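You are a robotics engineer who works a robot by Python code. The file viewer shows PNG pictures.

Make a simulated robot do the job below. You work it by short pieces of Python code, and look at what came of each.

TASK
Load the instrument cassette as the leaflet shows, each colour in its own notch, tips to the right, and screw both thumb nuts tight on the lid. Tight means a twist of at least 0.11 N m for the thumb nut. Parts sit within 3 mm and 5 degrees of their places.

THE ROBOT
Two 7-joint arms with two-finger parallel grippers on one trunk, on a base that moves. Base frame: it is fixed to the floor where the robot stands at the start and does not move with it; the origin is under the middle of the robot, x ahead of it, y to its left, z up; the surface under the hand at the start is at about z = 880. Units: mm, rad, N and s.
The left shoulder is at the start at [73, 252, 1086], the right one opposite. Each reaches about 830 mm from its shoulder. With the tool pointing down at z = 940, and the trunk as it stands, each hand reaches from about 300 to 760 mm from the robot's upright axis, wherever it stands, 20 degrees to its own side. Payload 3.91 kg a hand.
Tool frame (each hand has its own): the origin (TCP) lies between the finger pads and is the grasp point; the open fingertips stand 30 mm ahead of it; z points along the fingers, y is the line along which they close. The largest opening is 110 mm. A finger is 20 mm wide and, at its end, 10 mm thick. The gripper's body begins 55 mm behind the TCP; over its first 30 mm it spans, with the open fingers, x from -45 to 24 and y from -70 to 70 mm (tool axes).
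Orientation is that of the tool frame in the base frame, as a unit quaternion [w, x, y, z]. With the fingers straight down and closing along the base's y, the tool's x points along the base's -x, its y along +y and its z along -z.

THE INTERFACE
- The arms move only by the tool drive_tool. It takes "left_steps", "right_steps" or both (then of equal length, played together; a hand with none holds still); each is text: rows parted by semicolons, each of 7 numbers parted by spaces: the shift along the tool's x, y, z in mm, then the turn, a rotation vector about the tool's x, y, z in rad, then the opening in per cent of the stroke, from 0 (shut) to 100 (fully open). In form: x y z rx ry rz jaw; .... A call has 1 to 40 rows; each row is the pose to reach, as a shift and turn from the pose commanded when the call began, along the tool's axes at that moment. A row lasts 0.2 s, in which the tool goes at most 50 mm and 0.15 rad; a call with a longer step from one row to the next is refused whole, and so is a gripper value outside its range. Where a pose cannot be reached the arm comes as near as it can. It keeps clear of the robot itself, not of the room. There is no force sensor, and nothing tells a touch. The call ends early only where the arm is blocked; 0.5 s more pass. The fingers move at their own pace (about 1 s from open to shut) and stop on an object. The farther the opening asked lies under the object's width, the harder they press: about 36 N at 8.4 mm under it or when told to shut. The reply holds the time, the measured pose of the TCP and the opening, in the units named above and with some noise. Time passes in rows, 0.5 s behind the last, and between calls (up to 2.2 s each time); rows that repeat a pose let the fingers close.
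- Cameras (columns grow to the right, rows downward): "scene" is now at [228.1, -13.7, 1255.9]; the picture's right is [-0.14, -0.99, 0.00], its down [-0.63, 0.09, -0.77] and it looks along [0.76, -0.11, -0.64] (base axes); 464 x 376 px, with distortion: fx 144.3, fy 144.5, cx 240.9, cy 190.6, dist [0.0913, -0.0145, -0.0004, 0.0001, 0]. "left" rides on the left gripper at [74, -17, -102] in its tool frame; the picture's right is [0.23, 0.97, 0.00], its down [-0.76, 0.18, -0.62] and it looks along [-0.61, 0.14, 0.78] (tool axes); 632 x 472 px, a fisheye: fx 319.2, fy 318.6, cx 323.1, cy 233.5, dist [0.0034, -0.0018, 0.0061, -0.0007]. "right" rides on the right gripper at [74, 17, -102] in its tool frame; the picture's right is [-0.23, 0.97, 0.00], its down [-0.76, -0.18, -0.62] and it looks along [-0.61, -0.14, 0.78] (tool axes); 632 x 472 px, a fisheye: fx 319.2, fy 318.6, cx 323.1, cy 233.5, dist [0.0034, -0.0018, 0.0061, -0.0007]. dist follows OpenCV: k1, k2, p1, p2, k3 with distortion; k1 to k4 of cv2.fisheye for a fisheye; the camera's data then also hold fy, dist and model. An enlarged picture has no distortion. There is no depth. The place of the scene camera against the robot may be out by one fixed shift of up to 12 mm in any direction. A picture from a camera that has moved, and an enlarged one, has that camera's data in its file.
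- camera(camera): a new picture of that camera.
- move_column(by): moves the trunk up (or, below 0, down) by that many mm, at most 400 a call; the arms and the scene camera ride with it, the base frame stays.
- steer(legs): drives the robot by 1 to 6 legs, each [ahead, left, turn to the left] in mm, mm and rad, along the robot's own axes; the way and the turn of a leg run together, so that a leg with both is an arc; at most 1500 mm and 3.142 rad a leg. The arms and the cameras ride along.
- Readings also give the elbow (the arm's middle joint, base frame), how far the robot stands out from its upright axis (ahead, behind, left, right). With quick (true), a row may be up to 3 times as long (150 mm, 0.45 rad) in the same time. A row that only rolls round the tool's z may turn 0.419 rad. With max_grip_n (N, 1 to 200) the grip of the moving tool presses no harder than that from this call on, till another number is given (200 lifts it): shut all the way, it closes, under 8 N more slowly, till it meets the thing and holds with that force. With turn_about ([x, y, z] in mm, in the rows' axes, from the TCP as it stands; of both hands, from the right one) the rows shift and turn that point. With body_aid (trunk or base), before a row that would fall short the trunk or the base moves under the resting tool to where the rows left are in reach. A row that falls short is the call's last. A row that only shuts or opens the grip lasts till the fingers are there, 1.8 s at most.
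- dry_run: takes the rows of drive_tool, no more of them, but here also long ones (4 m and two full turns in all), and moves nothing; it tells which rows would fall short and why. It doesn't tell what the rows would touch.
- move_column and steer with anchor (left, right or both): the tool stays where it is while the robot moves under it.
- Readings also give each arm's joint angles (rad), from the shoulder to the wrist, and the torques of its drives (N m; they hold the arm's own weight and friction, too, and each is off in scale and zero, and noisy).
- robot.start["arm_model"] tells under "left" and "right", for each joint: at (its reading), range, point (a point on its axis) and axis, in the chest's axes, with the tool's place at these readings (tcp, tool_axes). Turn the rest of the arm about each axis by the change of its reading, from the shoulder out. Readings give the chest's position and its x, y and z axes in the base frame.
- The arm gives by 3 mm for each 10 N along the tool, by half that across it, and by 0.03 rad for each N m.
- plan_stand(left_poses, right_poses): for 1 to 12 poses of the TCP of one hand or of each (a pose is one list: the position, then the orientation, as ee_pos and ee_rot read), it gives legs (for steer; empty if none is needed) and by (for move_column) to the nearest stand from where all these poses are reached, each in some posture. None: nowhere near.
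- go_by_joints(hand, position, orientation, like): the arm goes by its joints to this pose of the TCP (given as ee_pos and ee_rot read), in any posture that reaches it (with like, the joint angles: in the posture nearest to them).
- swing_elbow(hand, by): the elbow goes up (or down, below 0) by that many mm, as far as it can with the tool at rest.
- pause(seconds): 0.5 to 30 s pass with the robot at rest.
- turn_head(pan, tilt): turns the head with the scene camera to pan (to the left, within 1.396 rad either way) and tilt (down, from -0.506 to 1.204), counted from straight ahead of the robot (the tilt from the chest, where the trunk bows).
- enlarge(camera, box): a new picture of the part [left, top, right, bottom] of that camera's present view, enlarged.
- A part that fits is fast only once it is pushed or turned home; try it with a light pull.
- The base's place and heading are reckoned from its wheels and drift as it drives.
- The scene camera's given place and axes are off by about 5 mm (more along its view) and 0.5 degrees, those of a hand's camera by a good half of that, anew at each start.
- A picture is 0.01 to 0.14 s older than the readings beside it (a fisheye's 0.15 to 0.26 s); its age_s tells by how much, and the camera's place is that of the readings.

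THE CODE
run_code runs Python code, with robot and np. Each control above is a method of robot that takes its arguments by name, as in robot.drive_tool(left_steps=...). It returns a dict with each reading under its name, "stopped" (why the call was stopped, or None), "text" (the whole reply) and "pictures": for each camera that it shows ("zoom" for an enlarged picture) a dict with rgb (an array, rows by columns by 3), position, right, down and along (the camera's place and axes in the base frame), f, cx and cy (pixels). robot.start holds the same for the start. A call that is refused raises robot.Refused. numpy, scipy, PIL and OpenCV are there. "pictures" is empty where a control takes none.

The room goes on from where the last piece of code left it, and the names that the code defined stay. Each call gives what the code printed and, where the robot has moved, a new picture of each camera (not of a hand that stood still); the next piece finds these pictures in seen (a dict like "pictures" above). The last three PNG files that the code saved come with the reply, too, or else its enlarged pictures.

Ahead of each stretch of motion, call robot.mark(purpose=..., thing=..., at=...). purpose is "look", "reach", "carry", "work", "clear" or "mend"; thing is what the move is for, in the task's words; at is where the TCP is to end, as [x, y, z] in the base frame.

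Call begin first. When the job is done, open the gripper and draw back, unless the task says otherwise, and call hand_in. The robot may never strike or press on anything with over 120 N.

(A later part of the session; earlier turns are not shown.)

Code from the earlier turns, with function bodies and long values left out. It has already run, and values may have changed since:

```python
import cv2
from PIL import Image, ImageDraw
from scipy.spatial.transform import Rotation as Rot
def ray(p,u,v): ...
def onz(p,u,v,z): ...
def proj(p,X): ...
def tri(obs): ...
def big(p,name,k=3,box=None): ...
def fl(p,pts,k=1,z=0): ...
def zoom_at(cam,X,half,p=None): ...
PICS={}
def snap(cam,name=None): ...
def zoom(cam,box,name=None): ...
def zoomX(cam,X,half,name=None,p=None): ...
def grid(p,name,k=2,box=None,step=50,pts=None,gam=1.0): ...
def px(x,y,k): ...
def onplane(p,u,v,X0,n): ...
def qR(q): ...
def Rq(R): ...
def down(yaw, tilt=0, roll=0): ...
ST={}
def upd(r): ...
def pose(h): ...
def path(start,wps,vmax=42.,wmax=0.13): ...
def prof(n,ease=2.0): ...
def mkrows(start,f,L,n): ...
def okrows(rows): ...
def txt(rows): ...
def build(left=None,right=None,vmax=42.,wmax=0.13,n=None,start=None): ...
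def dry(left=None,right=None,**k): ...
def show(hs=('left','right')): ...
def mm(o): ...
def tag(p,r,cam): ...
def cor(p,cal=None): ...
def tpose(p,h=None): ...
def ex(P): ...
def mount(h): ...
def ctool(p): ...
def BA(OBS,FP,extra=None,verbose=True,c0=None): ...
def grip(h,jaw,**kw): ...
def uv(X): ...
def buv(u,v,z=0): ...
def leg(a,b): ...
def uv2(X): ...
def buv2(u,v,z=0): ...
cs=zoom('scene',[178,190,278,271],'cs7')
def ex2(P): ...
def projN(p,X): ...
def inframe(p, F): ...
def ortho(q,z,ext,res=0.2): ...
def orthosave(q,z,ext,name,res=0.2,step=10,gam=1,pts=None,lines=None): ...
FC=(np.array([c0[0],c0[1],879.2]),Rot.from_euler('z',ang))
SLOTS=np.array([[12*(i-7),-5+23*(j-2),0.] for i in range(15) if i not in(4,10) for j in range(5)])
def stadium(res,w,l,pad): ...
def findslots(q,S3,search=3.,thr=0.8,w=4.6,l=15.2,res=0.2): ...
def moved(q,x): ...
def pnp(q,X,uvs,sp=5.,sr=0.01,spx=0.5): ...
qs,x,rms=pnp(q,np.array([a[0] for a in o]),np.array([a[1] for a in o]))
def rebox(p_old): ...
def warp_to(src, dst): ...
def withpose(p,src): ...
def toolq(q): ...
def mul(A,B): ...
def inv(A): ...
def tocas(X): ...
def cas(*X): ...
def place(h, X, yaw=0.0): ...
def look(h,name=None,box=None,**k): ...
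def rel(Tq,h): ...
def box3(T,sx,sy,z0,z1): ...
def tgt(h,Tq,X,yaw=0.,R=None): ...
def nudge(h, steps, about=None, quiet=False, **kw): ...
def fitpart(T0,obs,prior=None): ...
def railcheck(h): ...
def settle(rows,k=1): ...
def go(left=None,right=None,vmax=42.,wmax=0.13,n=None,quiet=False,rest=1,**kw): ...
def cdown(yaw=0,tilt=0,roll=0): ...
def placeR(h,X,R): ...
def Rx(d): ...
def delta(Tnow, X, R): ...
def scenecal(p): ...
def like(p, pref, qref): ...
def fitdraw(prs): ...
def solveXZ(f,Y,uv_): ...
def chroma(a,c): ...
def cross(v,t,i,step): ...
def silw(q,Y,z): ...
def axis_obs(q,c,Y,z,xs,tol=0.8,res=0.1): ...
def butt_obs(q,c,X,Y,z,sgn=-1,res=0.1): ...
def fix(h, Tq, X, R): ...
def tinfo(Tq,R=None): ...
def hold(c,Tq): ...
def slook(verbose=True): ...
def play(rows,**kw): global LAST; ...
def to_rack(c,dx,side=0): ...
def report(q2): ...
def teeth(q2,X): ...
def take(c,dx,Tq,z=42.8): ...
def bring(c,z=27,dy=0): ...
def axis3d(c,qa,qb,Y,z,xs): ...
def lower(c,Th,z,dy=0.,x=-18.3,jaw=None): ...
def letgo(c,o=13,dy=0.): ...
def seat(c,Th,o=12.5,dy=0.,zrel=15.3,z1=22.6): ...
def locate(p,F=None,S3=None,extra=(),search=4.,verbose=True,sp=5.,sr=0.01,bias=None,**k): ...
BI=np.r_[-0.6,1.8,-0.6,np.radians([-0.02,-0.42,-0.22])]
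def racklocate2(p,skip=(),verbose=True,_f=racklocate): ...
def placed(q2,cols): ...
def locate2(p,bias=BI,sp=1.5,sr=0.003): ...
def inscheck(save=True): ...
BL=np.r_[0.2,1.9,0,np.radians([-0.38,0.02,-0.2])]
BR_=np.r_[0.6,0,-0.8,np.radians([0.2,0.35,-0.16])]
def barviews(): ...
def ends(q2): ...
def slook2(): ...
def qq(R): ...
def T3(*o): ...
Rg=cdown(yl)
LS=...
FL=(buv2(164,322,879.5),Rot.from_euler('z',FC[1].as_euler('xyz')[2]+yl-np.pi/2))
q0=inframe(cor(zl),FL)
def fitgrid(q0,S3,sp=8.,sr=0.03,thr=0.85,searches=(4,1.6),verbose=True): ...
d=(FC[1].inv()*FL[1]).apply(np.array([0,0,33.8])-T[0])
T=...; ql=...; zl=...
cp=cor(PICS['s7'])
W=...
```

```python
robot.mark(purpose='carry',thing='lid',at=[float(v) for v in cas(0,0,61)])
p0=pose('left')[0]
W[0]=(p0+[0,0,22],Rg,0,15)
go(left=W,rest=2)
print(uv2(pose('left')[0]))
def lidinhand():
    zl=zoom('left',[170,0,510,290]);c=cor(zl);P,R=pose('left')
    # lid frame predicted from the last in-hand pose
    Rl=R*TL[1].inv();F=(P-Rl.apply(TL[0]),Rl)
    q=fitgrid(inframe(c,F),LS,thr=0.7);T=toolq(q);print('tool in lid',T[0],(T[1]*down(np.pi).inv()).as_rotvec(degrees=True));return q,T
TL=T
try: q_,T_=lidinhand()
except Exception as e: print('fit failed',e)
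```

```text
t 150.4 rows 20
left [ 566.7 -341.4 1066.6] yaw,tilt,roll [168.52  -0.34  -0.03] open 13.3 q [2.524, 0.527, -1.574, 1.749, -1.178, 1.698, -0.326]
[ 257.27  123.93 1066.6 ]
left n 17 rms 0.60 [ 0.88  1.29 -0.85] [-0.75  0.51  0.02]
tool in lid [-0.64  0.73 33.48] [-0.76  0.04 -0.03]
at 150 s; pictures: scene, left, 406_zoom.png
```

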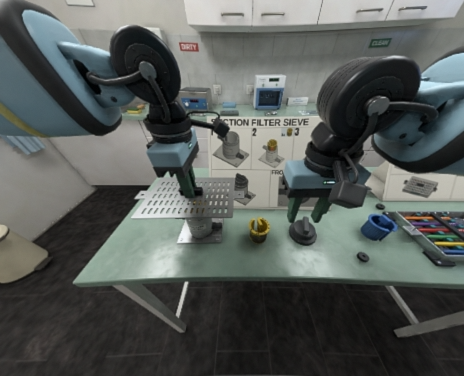

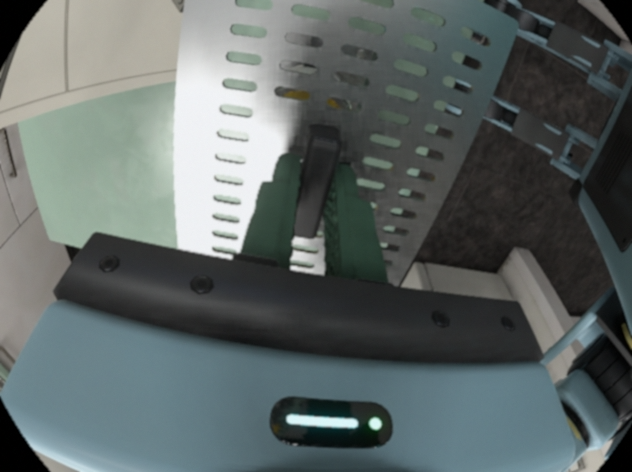

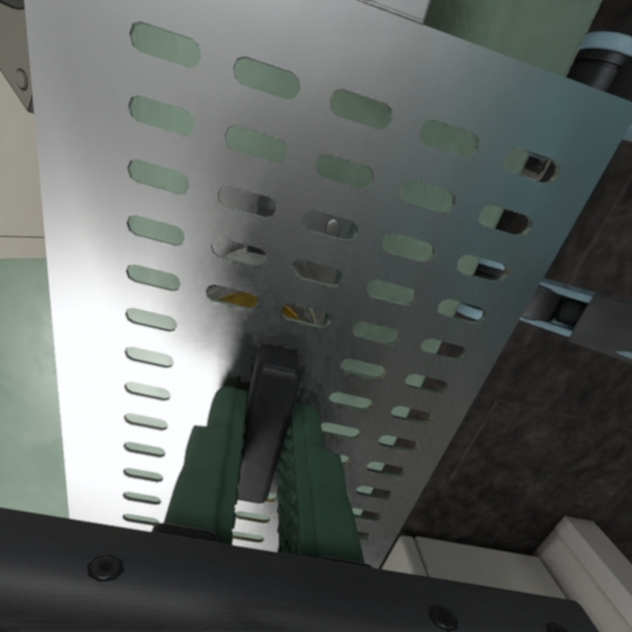

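```python
b=ST['robot x, y, heading']
T_=buv2(1058,-348)
L=leg(np.array(b),np.array([T_[0],T_[1],1.366]));print(L)
r=robot.steer(legs=[L]);upd(r);print(r['stopped'],ST['robot x, y, heading'],r.get('cut short'))
p=snap('scene','s21');grid(p,'a.png',2.2)
print(tocas(pose('left')[0]),tocas(pose('right')[0]))
```

```text
[9.908214528149713, -685.6724249688422, -0.008000000000000007]
None [1265.4, -952.5, 1.374] None
[-18.94   6.5  188.  ] [230.4  -50.95 165.  ]
at 157 s; pictures: scene, right, left, a.png
```

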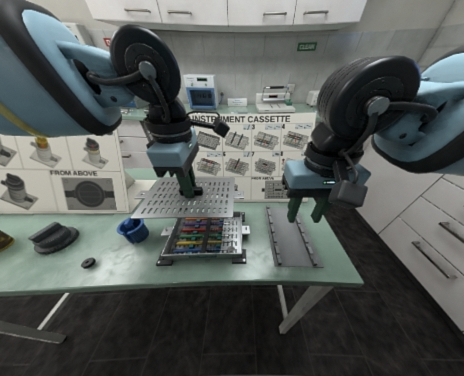

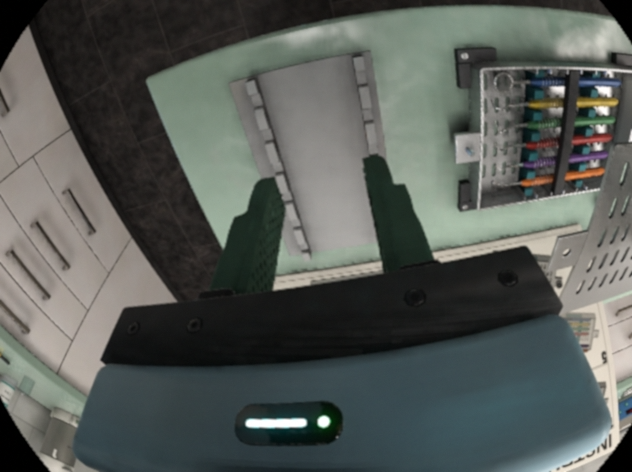

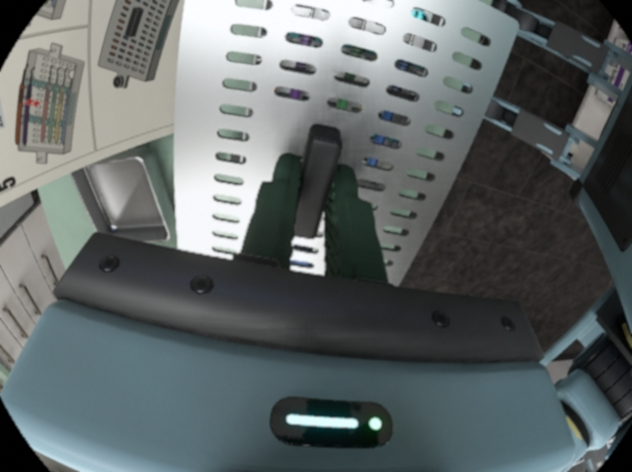

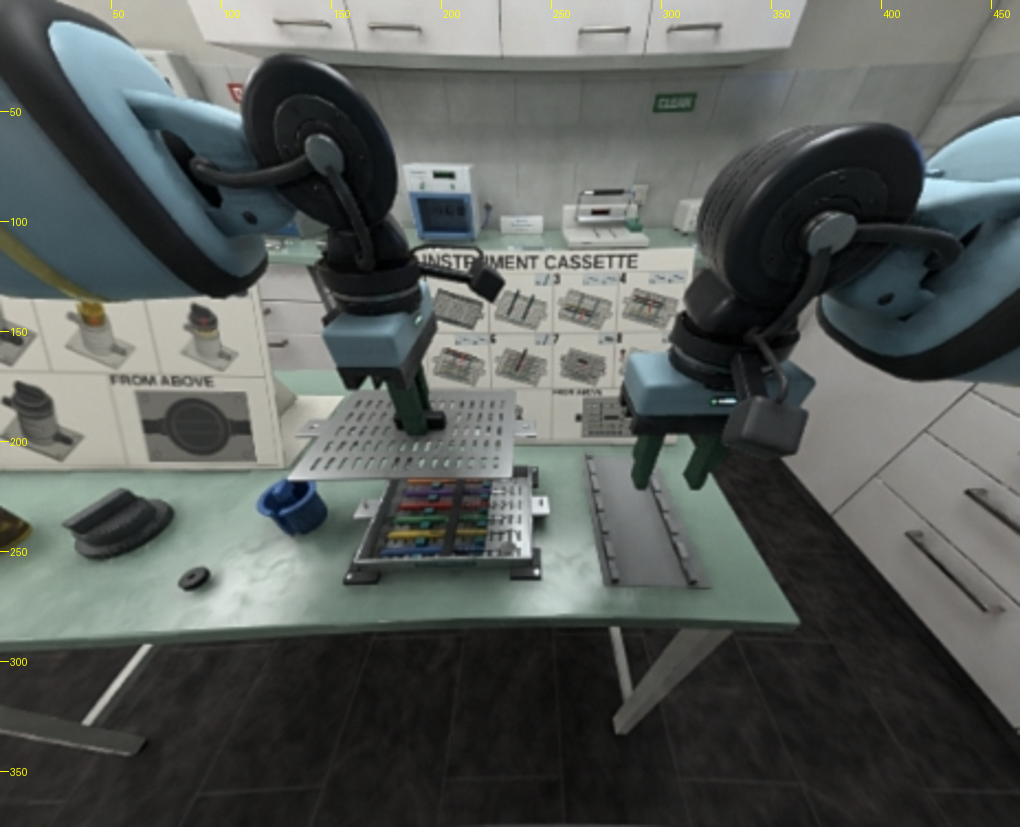

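```python
zs=zoom('scene',[152,198,256,276],'s21z');zr=zoom('right',[435,35,632,225],'r21z')
qs0=like(zs,cs,qs);qr0=moved(inframe(cor(zr),FC),BR_)
orthosave(qs0,0,(-140,140,-90,90),'a.png',res=0.26,pts=SLOTS)
orthosave(qr0,0,(-140,140,-90,90),'b.png',res=0.26,pts=SLOTS)
print(BL,BR_,BI)
```

```text
[ 0.2   1.9   0.   -0.01  0.   -0.  ] [ 0.6   0.   -0.8   0.    0.01 -0.  ] [-0.6   1.8  -0.6  -0.   -0.01 -0.  ]
at 157 s; pictures: a.png, b.png
```

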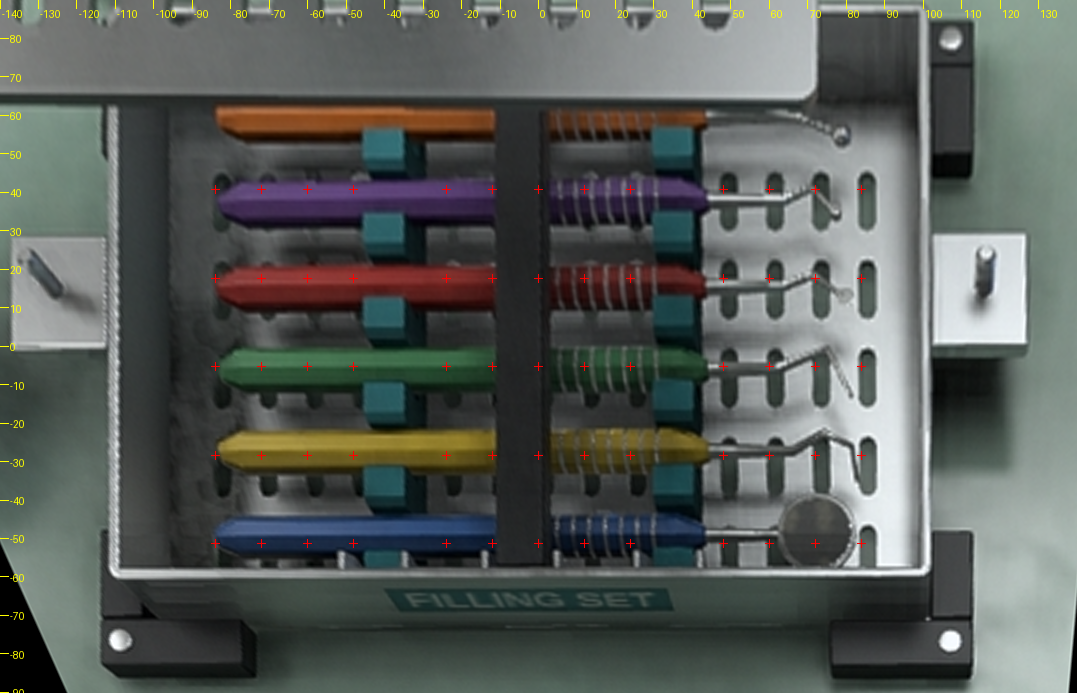

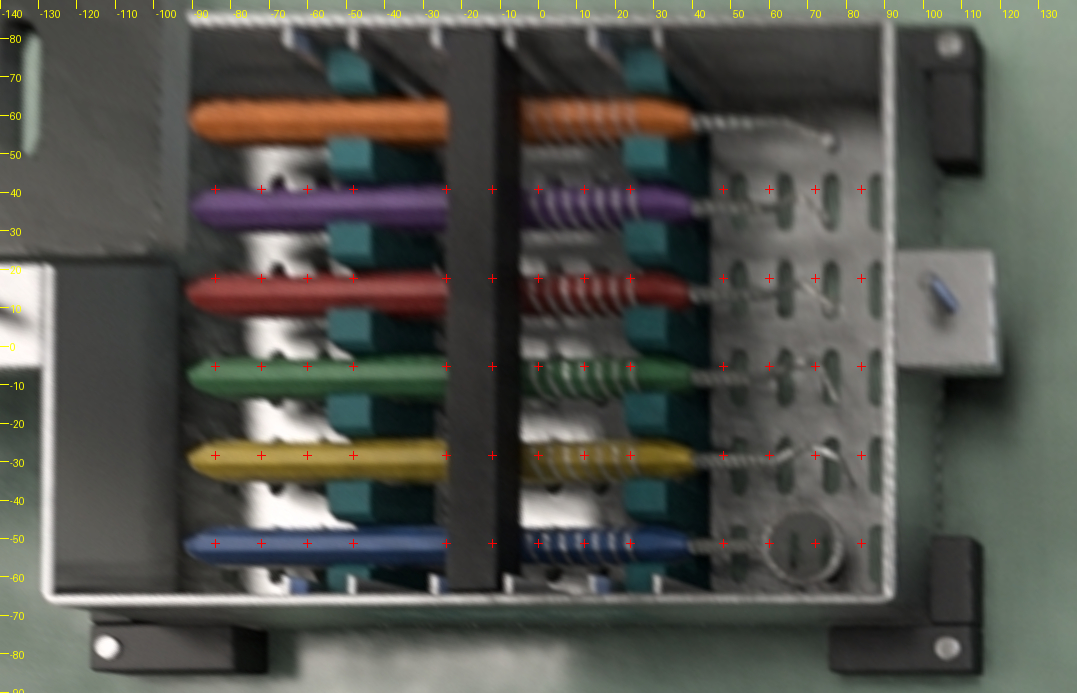

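```python
FC_old=(FC[0].copy(),FC[1])
E={k:locate(PICS[k]) for k in('cs7','cl7','cr7')}
def strip(qs_,X,half,res=0.08,gam=1,z=None):
    ims=[orthosave(q,X[2] if z is None else z,(X[0]-half,X[0]+half,X[1]-half,X[1]+half),None,res=res,step=2,gam=gam,pts=[X]) for q in qs_]
    o=Image.new('RGB',(sum(i.size[0]+4 for i in ims),ims[0].size[1]));x=0
    for i in ims:o.paste(i,(x,0));x+=i.size[0]+4
    return o
def vcat(ims,name):
    o=Image.new('RGB',(max(i.size[0] for i in ims),sum(i.size[1]+4 for i in ims)));y=0
    for i in ims:o.paste(i,(0,y));y+=i.size[1]+4
    o.save(name)
vcat([strip(E.values(),X,10,res=0.07) for X in([-112.5,0,37],[112.5,0,37])],'a.png')
vcat([strip(E.values(),X,8,res=0.07) for X in([-106.5,-76.5,9],[106.5,-76.5,9],[106.5,76.5,9],[-106.5,76.5,9])],'b.png')
```

```text
Traceback (most recent call last):
  File "code73", line 7, in locate
    q,x,rms=pnp(q0,X,uvs,sp,sr)
            ~~~^^^^^^^^^^^^^^^^
  File "code30", line 25, in pnp
    s=least_squares(f,np.zeros(6),loss='soft_l1',x_scale=[1,1,1,.005,.005,.005]);return moved(q,s.x),s.x,np.sqrt(np.mean(s.fun[:-6]**2))*spx
  File "code30", line 24, in <lambda>
    f=lambda x:np.r_[((projN(moved(q,x),X)-uvs)/spx).ravel(),x[:3]/sp,x[3:]/sr]
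                       ~~~~~^^^^^^^^^^^^^^
  File "code29", line 3, in projN
    X=np.atleast_2d(X)-np.array(p['position']);c=np.c_[X@p['right'],X@p['down'],X@p['along']]
      ~~~~~~~~~~~~~~~~^~~~~~~~~~~~~~~~~~~~~~~~
ValueError: operands could not be broadcast together with shapes (1,0) (3,)
at 157 s; pictures: none, as the robot has not moved
```

```python
E={}
for k in('cs7','cl7','cr7','sc9'):
    try:
        q0_=like(PICS[k],cs,qs) if PICS[k]['cam'] in('scene',) else inframe(cor(PICS[k]),FC)
        E[k]=fitgrid(q0_,SLOTS,thr=0.8,searches=(5,1.6))
    except Exception as e: print(k,'fail',PICS[k]['cam'])
def strip(qs_,X,half,res=0.08,gam=1,z=None):
    ims=[orthosave(q,X[2] if z is None else z,(X[0]-half,X[0]+half,X[1]-half,X[1]+half),None,res=res,step=2,gam=gam,pts=[X]) for q in qs_]
    o=Image.new('RGB',(sum(i.size[0]+4 for i in ims),ims[0].size[1]));x=0
    for i in ims:o.paste(i,(x,0));x+=i.size[0]+4
    return o
def vcat(ims,name):
    o=Image.new('RGB',(max(i.size[0] for i in ims),sum(i.size[1]+4 for i in ims)));y=0
    for i in ims:o.paste(i,(0,y));y+=i.size[1]+4
    o.save(name)
vcat([strip(E.values(),X,10,res=0.07) for X in([-112.5,0,37],[112.5,0,37])],'a.png')
vcat([strip(E.values(),X,8,res=0.07) for X in([-106.5,-76.5,9],[106.5,-76.5,9],[106.5,76.5,9],[-106.5,76.5,9])],'b.png')
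```

```text
scene n 52 rms 0.04 [-0.61 -0.72 -0.22] [ 0.05 -0.06 -0.04]
left n 52 rms 0.04 [-0.46  1.64 -1.03] [-0.37 -0.04 -0.16]
right n 48 rms 0.07 [ 0.33 -0.97 -1.07] [ 0.22  0.28 -0.17]
scene n 31 rms 0.11 [-0.38  0.76  0.7 ] [-0.13  0.02 -0.07]
at 157 s; pictures: a.png, b.png
```

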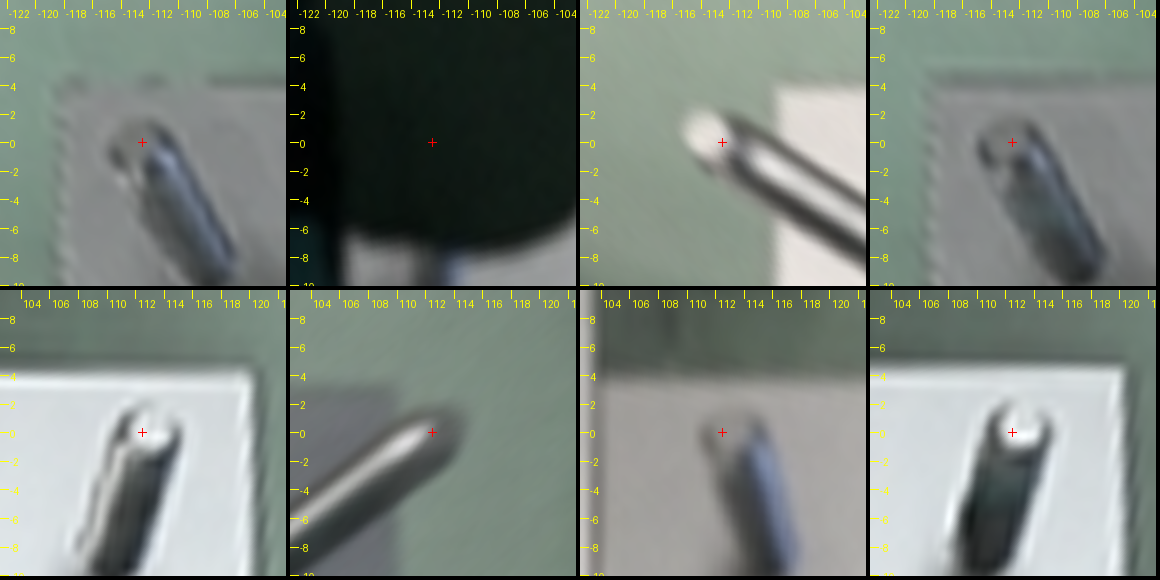

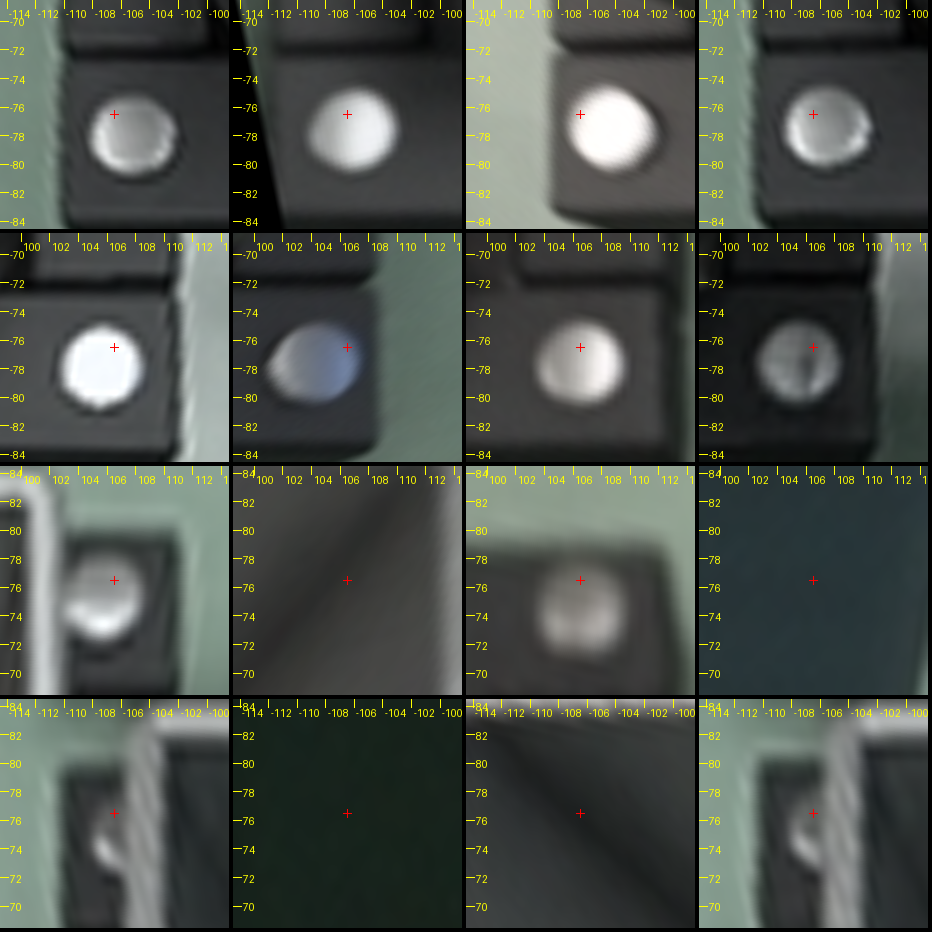

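```python
def blob(q,X,r=2.8,search=2.5,res=0.1,sign=1,m=1.3):
    n=int(round((r+m)/res));xs=np.arange(-n,n+1)*res;Tm=np.clip((r-np.hypot(*np.meshgrid(xs,xs)))/0.5+.5,0,1).astype(np.float32)*sign
    k=int(round(search/res));h=(n+k)*res
    g=ortho(q,X[2],(X[0]-h,X[0]+h+res/2,X[1]-h-res/2,X[1]+h),res).astype(np.float32).mean(2);g=np.log(g+8)
    M=cv2.matchTemplate(g,Tm,cv2.TM_CCOEFF_NORMED);j,i=np.unravel_index(M.argmax(),M.shape)
    Y=np.array(X,float)+[(i-k)*res,-(j-k)*res,0];return Y,projN(q,Y)[0],float(M[j,i])
RV=[]
for X,ks in(([-106,-77,7.5],E),([106,-77,7.5],E),([106,76,7.5],['cs7','cr7'])):
    o=[(E[k],*blob(E[k],X)[1]) for k in ks];P,res=tri(o);print(P,res);RV.append(P)
RV=np.array(RV)
```

```text
[-106.02  -77.      7.55] [0.3 0.  0.1 0.3]
[106.04 -76.76   6.96] [0.1 0.1 0.2 0.3]
[106.31  76.16   7.5 ] [0.3 0.3]
at 157 s; pictures: none, as the robot has not moved
```

```python
RV=np.array([[-106.1,-76.8,7.3],[106.1,-76.8,7.3],[106.2,76.3,7.3]])
def locrv(q0,search=5,sp=3.,sr=0.002,slots=False,verbose=True,rv=None):
    q=q0
    for s_ in(search,1.5):
        X=[];U=[]
        for P in (RV if rv is None else rv):
            u,v=projN(q,P)[0];H,W_=q['rgb'].shape[:2]
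            if not(8<u<W_-8 and 8<v<H-8):continue
            Y,uv_,sc=blob(q,P,search=s_)
            if sc>0.6:X.append(P);U.append(uv_)
        nr=len(X)
        if slots:
            for a in findslots(q,SLOTS,min(s_,4),thr=0.85):X.append(a[0]);U.append(a[1])
        q,x,rms=pnp(q0,np.array(X),np.array(U),sp,sr,0.3)
    if verbose:print(q0['cam'],'rivets',nr,'all',len(X),'rms %.2f'%rms,x[:3],np.degrees(x[3:]))
    return q
qsA=locrv(moved(qs0,np.array([-1.5,3,0,0,0,0])),sr=0.005,slots=True)
qrA=locrv(moved(qr0,np.array([-3.5,3,0,0,0,0])),sr=0.005,slots=True)
print(qsA['position']-qs0['position'],qrA['position']-qr0['position'])
vcat([strip([qsA,qrA],X,10,res=0.07) for X in([-113,0,37],[113,0,37])],'a.png')
```

```text
scene rivets 3 all 9 rms 0.48 [ 0.14  0.51 -0.35] [-0.06 -0.01  0.01]
right rivets 3 all 8 rms 0.25 [-0.13 -0.83 -0.83] [ 0.21 -0.01  0.07]
[-1.36  3.51 -0.35] [-3.63  2.17 -0.83]
at 157 s; pictures: a.png
```

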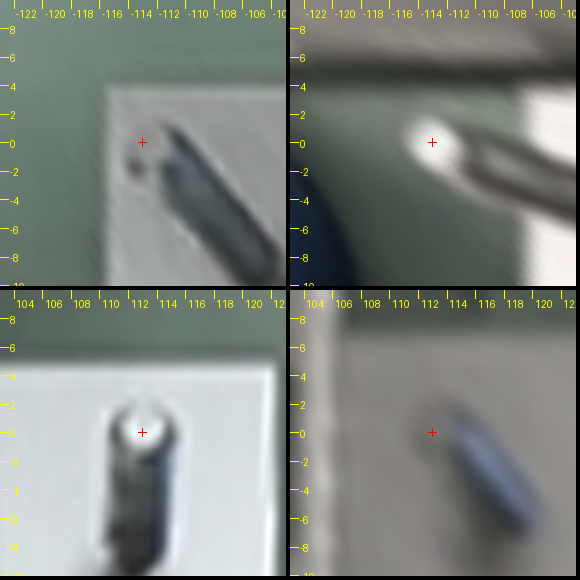

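```python
FC=(cas(1.6,-3,0),FC[1]);cs,qs=zs,qsA;cr_,qr_=zr,qrA
Rt=FC[1]*TL[1]
print((Rt*pose('left')[1].inv()).as_rotvec(degrees=True))
Pt=cas(*(TL[0]+[0,0,45]))
go(left=[(Pt+[0,0,40],Rt,0),(Pt,Rt,0,18)],rest=2)
print(tocas(pose('left')[0]))
def camlid(q,X0):
    # q: camera in cassette frame; X0: (pos,Rot) guess of the lid in the cassette frame -> fitted lid pose
    ql0=inframe(q,X0);ql=fitgrid(ql0,LS,thr=0.75,searches=(4,1.5),sp=10,sr=0.05)
    Ma=np.c_[q['right'],q['down'],q['along']];Mb=np.c_[ql['right'],ql['down'],ql['along']]
    R=Rot.from_matrix(Ma@Mb.T);P=q['position']-R.apply(ql['position'])
    print('lid',P,R.as_rotvec(degrees=True),'holes',P+R.apply([-113,0,0]),P+R.apply([113,0,0]));return (P,R),ql
def lidguess():
    P,R=pose('left');Rl=FC[1].inv()*R*TL[1].inv();return (tocas(P)-Rl.apply(TL[0]),Rl)
zs1=zoom('scene',[148,192,258,276]);q1=locrv(like(zs1,cs,qs),search=3)
Lp,ql=camlid(q1,lidguess())
zr1=zoom('right',[425,25,632,235]);q2=locrv(like(zr1,cr_,qr_),search=3)
Lp2,ql2=camlid(q2,lidguess())
```

```text
[ 0.05 -0.11  0.35]
t 158.0 rows 7
left [1267.3 -480.3  958.8] yaw,tilt,roll [168.75  -0.46  -0.04] open 13.3 q [2.354, 0.51, -1.676, 1.88, -1.36, 1.515, -0.215]
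[-1.94  0.68 79.6 ]
scene rivets 3 all 3 rms 0.11 [ 0.59 -0.    0.87] [-0.05  0.    0.  ]
scene n 52 rms 0.09 [ 0.85 -2.41  2.07] [-0.05  0.23  0.3 ]
lid [ 0.82  3.61 43.89] [ 0.11 -0.24 -0.07] holes [-112.18    3.75   43.42] [113.81   3.46  44.35]
right rivets 3 all 3 rms 0.04 [ 3.26 -0.23  0.3 ] [ 0.01 -0.03  0.  ]
right n 49 rms 0.29 [-1.07 -1.93  2.77] [-0.13  0.01  0.18]
lid [ 0.49  3.51 43.59] [ 0.19 -0.02  0.04] holes [-112.51    3.42   43.56] [113.49   3.59  43.63]
at 158 s; pictures: scene, left, 414_zoom.png, 415_zoom.png
```

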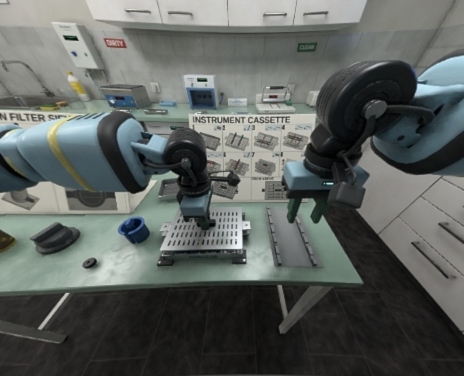

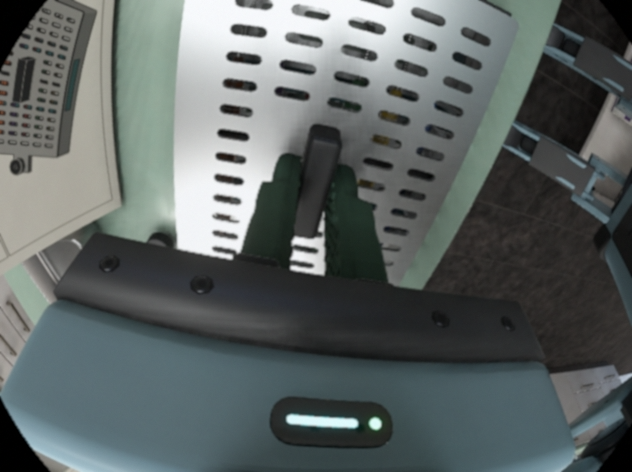

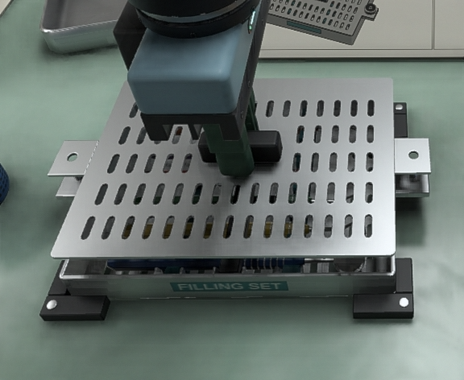

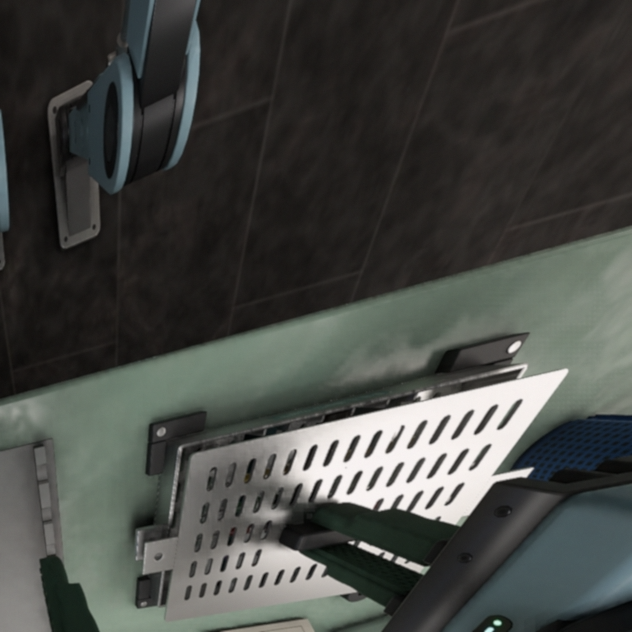

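```python
vcat([strip([ql,ql2],X,15,res=0.08) for X in([-113,0,0],[113,0,0])],'a.png')
for X in([-113,0,0],[113,0,0]):
    print([np.round(blob(q,X,r=3.1,sign=-1)[0],2) for q in(ql,ql2)])
```

```text
[array([-113.2,    0. ,    0. ]), array([-115.5,    2.4,    0. ])]
[array([113. ,  -0.1,   0. ]), array([113.2,   0. ,   0. ])]
at 158 s; pictures: a.png
```

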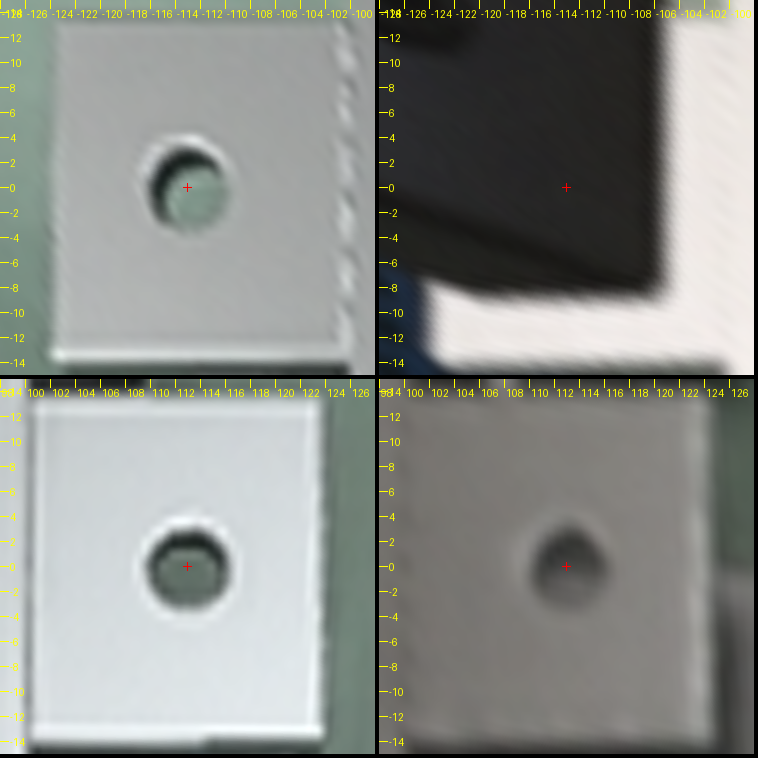

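```python
nudge('left',[(-0.65,-3.55,-2),(-0.65,-3.55,-3),(-0.65,-3.55,-3)])
def lidlook(g=None):
    global q1,q2,ql,ql2
    g=g or lidguess()
    zs1=zoom('scene',[148,192,258,276]);q1=locrv(like(zs1,cs,qs),search=3)
    Lp,ql=camlid(q1,g)
    zr1=zoom('right',[425,25,632,235]);q2=locrv(like(zr1,cr_,qr_),search=3)
    Lp2,ql2=camlid(q2,g);return Lp,Lp2
g=lidguess();Lp,Lp2=lidlook((g[0]+[1.5,2.5,-1.5],g[1]))
vcat([strip([q1,q2],X,15,res=0.08) for X in([-113,0,37],[113,0,37])],'a.png')
```

```text
t 158.7
left [1267.2 -481.9  955.1] yaw,tilt,roll [168.75  -0.46  -0.04] open 13.3 q [2.349, 0.513, -1.679, 1.894, -1.367, 1.51, -0.204]
scene rivets 3 all 3 rms 0.10 [0.73 0.09 0.91] [-0.05  0.01  0.01]
scene n 53 rms 0.13 [2.23 1.61 1.  ] [-0.07  0.19  0.28]
lid [ 0.86  0.61 39.92] [ 0.13 -0.2  -0.06] holes [-112.14    0.72   39.53] [113.86   0.5   40.31]
right rivets 3 all 3 rms 0.03 [ 3.15 -0.36  0.41] [ 0.01 -0.01 -0.01]
right n 50 rms 0.28 [ 0.78  1.72 -0.03] [-0.13  0.    0.18]
lid [ 0.31  0.75 41.21] [ 0.19 -0.01  0.05] holes [-112.69    0.65   41.2 ] [113.31   0.84  41.23]
at 159 s; pictures: scene, left, a.png
```

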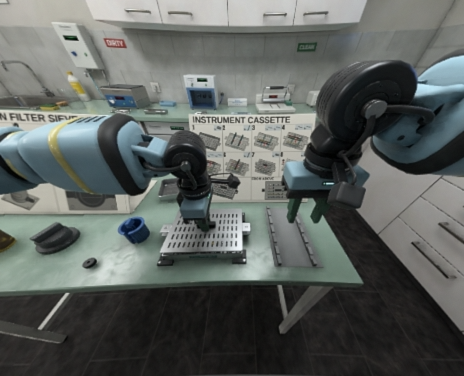

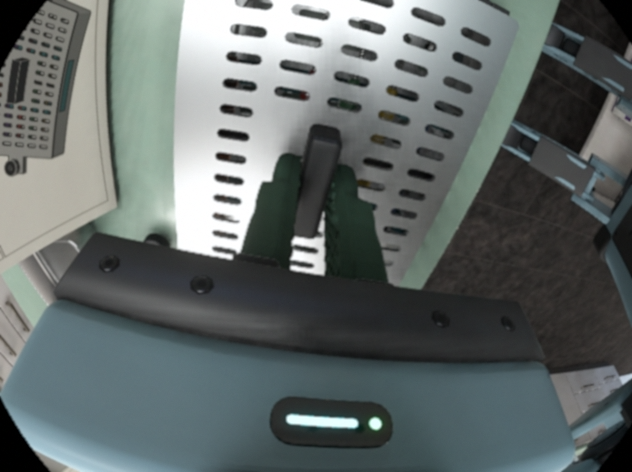

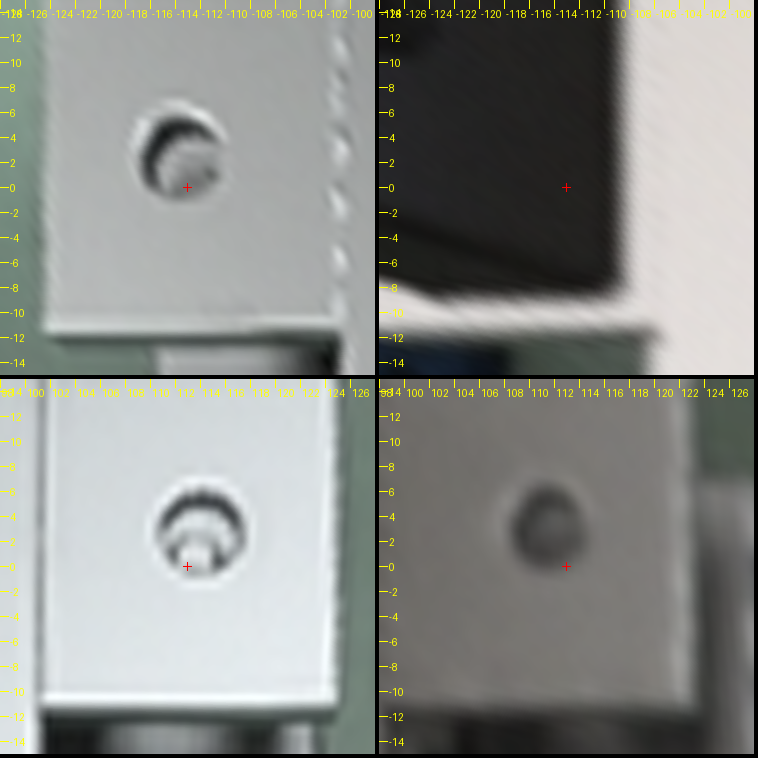

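```python
nudge('left',[(-0.4,-0.4,-2),(-0.4,-0.4,-4),(-0.4,-0.4,-6.5),(-0.4,-0.4,-6.5)])
Lp,Lp2=lidlook((Lp[0]+[-0.4,-0.4,-6.2],Lp[1]))
vcat([strip([q1,q2],X,15,res=0.08) for X in([-113,0,37],[113,0,37])],'a.png')
```

```text
t 159.6
left [1265.5 -483.2  948.9] yaw,tilt,roll [168.75  -0.45  -0.16] open 13.3 q [2.339, 0.517, -1.686, 1.901, -1.379, 1.501, -0.201]
scene rivets 3 all 3 rms 0.13 [ 0.66 -0.    1.04] [-0.05 -0.    0.01]
scene n 53 rms 0.11 [ 0.56 -0.1  -0.26] [0.04 0.   0.02]
lid [ 0.01  0.07 33.78] [ 0.09 -0.2  -0.08] holes [-112.99    0.22   33.38] [113.01  -0.08  34.17]
right rivets 3 all 3 rms 0.03 [ 3.15 -0.26  0.42] [ 0.01 -0.02  0.01]
right n 48 rms 0.18 [ 0.    0.5  -0.83] [-0.11 -0.17 -0.08]
lid [-0.4  -0.16 35.42] [ 0.24 -0.03  0.03] holes [-113.4    -0.22   35.36] [112.6   -0.11  35.47]
at 160 s; pictures: scene, left, a.png
```

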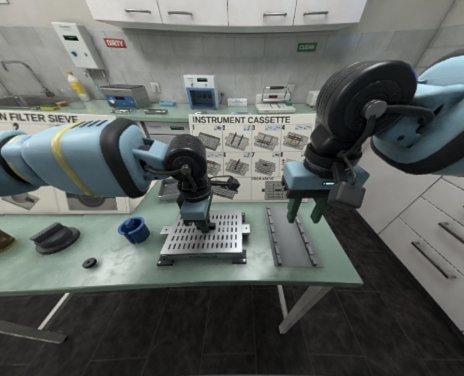

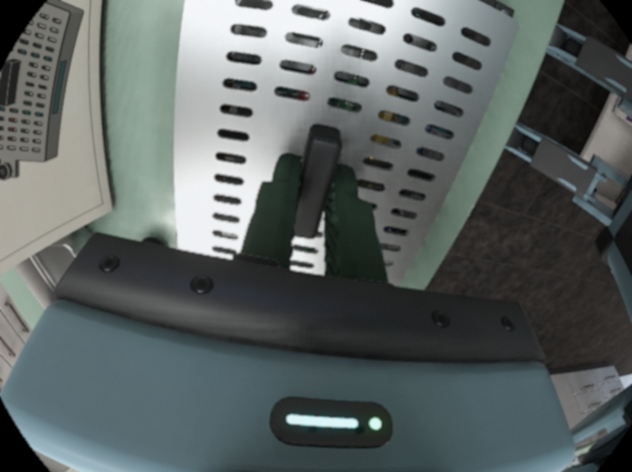

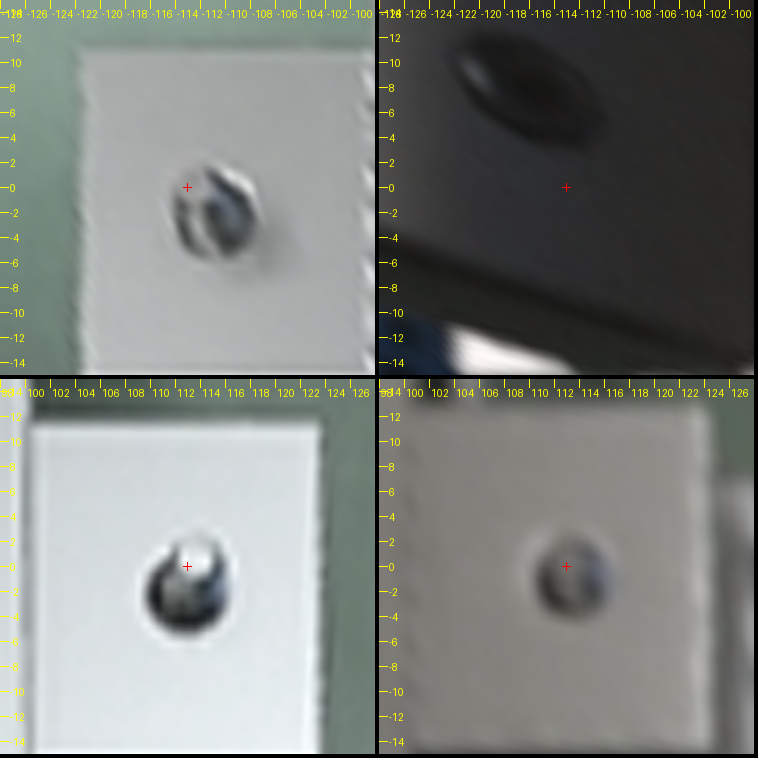

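```python
nudge('left',[(0.3,0.2,-3),(0.3,0.2,-6),(0.3,0.2,-7.8),(0.3,0.2,-7.8)])
print(ST['left_joint torques'])
Lp,Lp2=lidlook((Lp[0]+[0.2,0.2,-6.5],Lp[1]))
grid(q1,'a.png',2.2)
```

```text
t 160.5
left [1265.8 -483.7  941.8] yaw,tilt,roll [168.86  -0.24   0.09] open 13.3 q [2.328, 0.515, -1.691, 1.902, -1.391, 1.494, -0.195]
[11.92, -0.36, 5.5, -1.04, 0.04, -0.11, -0.06]
scene rivets 3 all 3 rms 0.12 [0.73 0.1  1.03] [-0.06  0.02  0.01]
scene n 52 rms 0.11 [-1.47 -1.2  -1.45] [ 0.29 -0.1  -0.13]
lid [ 0.47 -0.58 27.61] [-0.21 -0.1   0.06] holes [-112.53   -0.69   27.42] [113.47  -0.47  27.81]
right rivets 3 all 3 rms 0.05 [ 3.09 -0.24  0.56] [ 0.   -0.03 -0.03]
right n 50 rms 0.20 [-1.82  0.34  1.12] [ 0.01 -0.37 -0.16]
lid [ 0.15 -0.72 27.51] [0.07 0.17 0.09] holes [-112.85   -0.89   27.85] [113.15  -0.55  27.18]
at 161 s; pictures: scene, left, a.png
```

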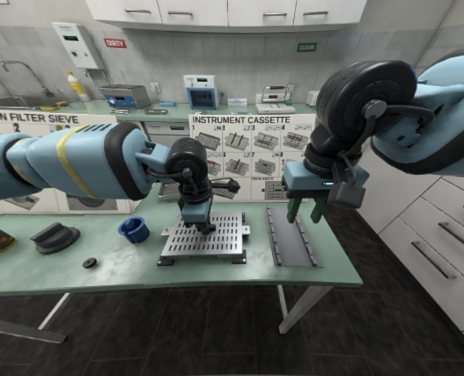

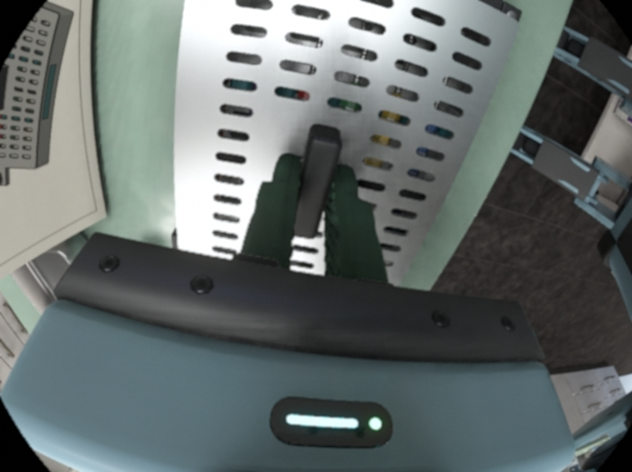

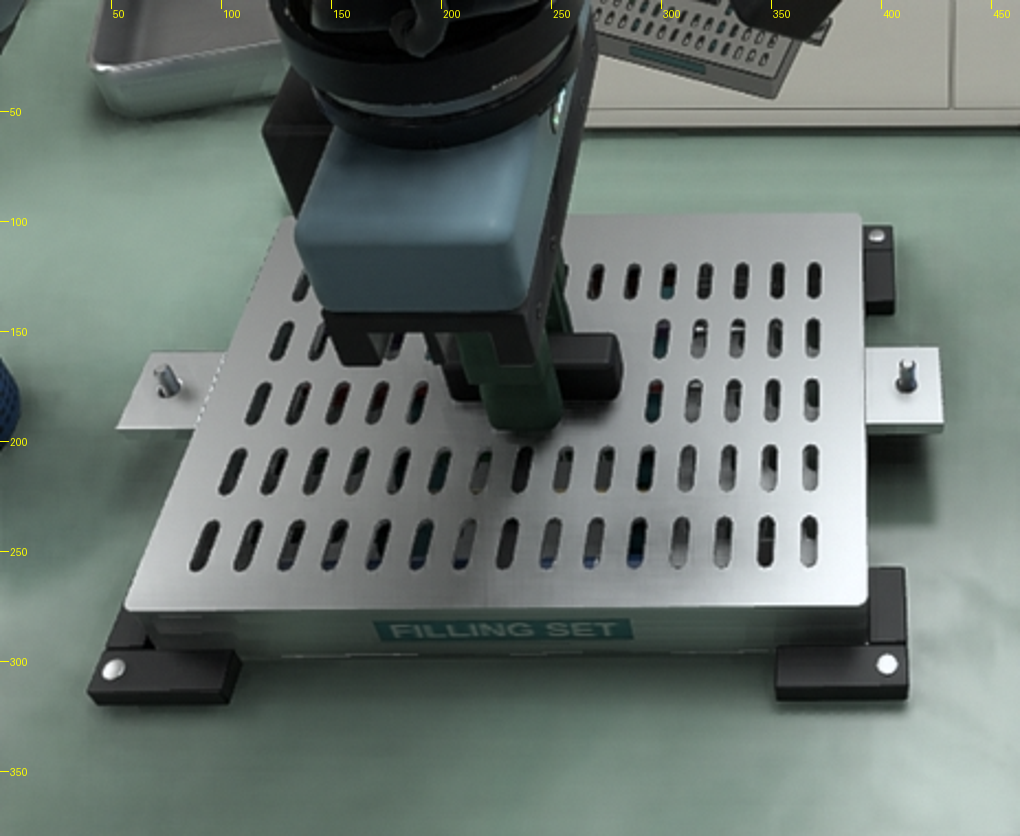

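```python
N2=np.array([-104.4,105.7]);N1=np.array([-271.5,-70.])
robot.mark(purpose='clear',thing='lid',at=[float(v) for v in cas(-10,10,100)])
grip('left',24)
robot.mark(purpose='reach',thing='thumb nut',at=[float(v) for v in cas(N2[0],N2[1],32)])
p0,R0_=pose('left')
W=[(p0+[0,0,28],R0_,28,18),(cas(-35,35,108),cdown(np.radians(62)),31),(cas(-90,90,92),cdown(np.radians(20)),31),(cas(N2[0]-1,N2[1]-3,64),cdown(np.radians(10)),31,20)]
go(left=W,rest=2)
print(tocas(pose('left')[0]))
pl=snap('left','n2a');grid(pl,'a.png',1.6)
```

```text
t 161.1
left [1267.1 -484.7  939.4] yaw,tilt,roll [168.41  -0.23  -0.02] open 26.1 q [2.327, 0.513, -1.693, 1.904, -1.395, 1.494, -0.201]
t 165.0 rows 19
left [1184.9 -359.3  943.2] yaw,tilt,roll [89.03 -0.08 -0.08] open 33.6 q [2.232, 0.637, -1.616, 1.559, -1.468, 1.6, -2.04]
[-106.5   103.14   64.  ]
at 165 s; pictures: scene, left, a.png
```

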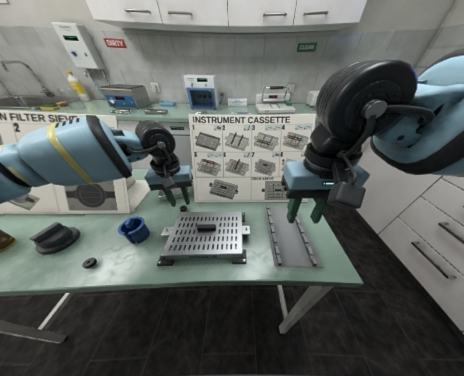

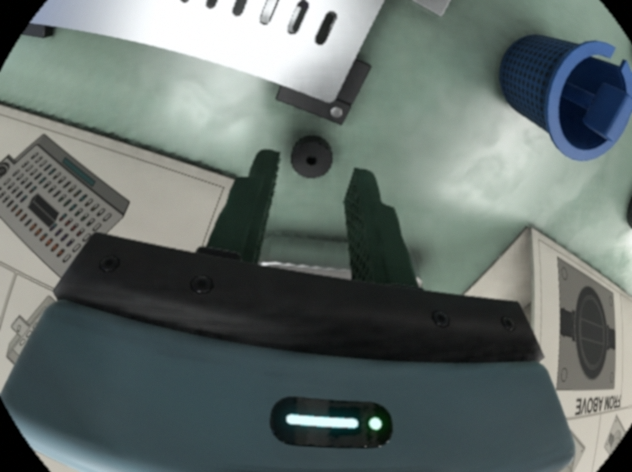

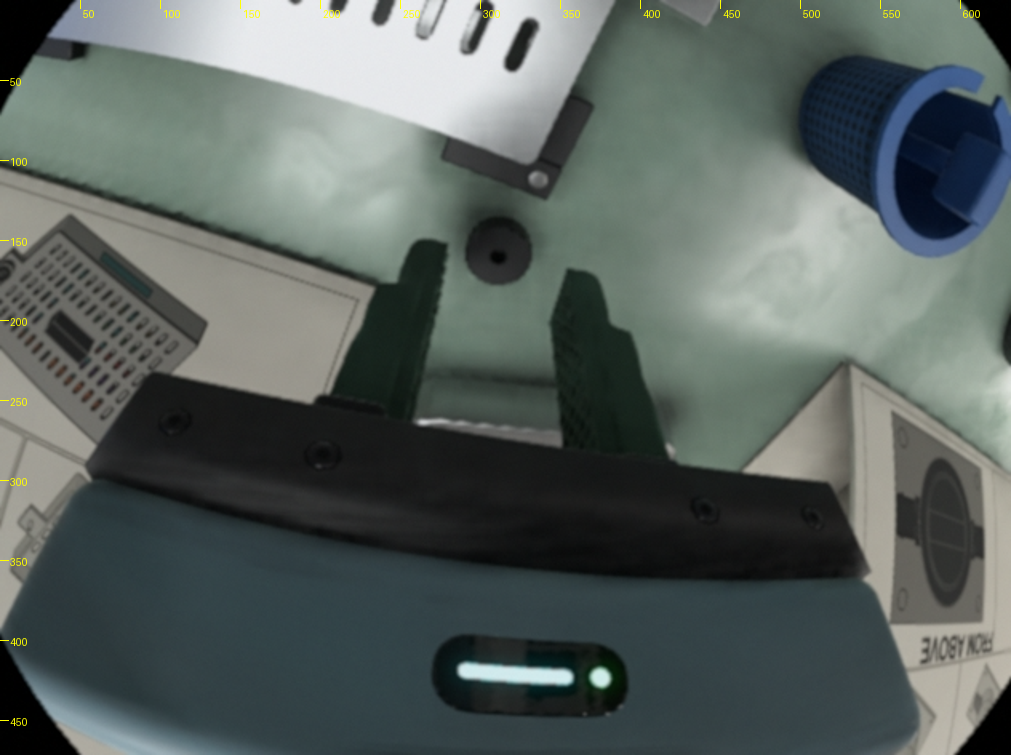

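```python
Lp,Lp2=lidlook((np.array([0,0,27.5]),Rot.identity()))
LID=(np.array([(Lp[0][0]+Lp2[0][0])/2,(Lp[0][1]+Lp2[0][1])/2,27.5]),Rot.identity())
zl=zoom('left',[262,85,372,195],'n2z');ql_=moved(inframe(cor(zl),FC),BL)
zs2=zoom('scene',[150,190,228,253]);qs2=like(zs2,q1,q1) if False else None
def likeq(p,pq,rawref):
    return like(p,rawref,pq)
zs1=zoom('scene',[148,192,258,276]);q1=locrv(like(zs1,cs,qs),search=3);qs2=like(zs2,zs1,q1)
vcat([strip([ql_,qs2],[N2[0],N2[1],9.5],20,res=0.08,gam=0.55)],'a.png')
grid(zl,'b.png',1.6,gam=0.55)
print(toolq(ql_)[0]);print(blob(ql_,[-106.2,76.3,7.3],search=4))
```

```text
scene rivets 3 all 3 rms 0.13 [0.61 0.11 1.04] [-0.05  0.    0.01]
scene n 65 rms 0.08 [ 0.04 -0.91 -1.26] [ 0.21  0.11 -0.02]
lid [ 0.54 -0.47 27.64] [-0.21 -0.11  0.02] holes [-112.46   -0.52   27.43] [113.54  -0.42  27.86]
right rivets 3 all 3 rms 0.06 [ 3.27 -0.1   0.26] [0.01 0.01 0.02]
right n 61 rms 0.20 [-1.07 -0.2   0.9 ] [ 0.02 -0.2  -0.15]
lid [-0.06 -0.45 27.28] [-0.02  0.2   0.15] holes [-113.06   -0.75   27.67] [112.93  -0.14  26.9 ]
scene rivets 3 all 3 rms 0.13 [0.61 0.11 1.04] [-0.05  0.    0.01]
[-106.6   103.13   62.2 ]
(array([-107.4,   75.5,    7.3]), array([423.13, 178.74]), 0.90123051404953)
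at 165 s; pictures: a.png, b.png
```

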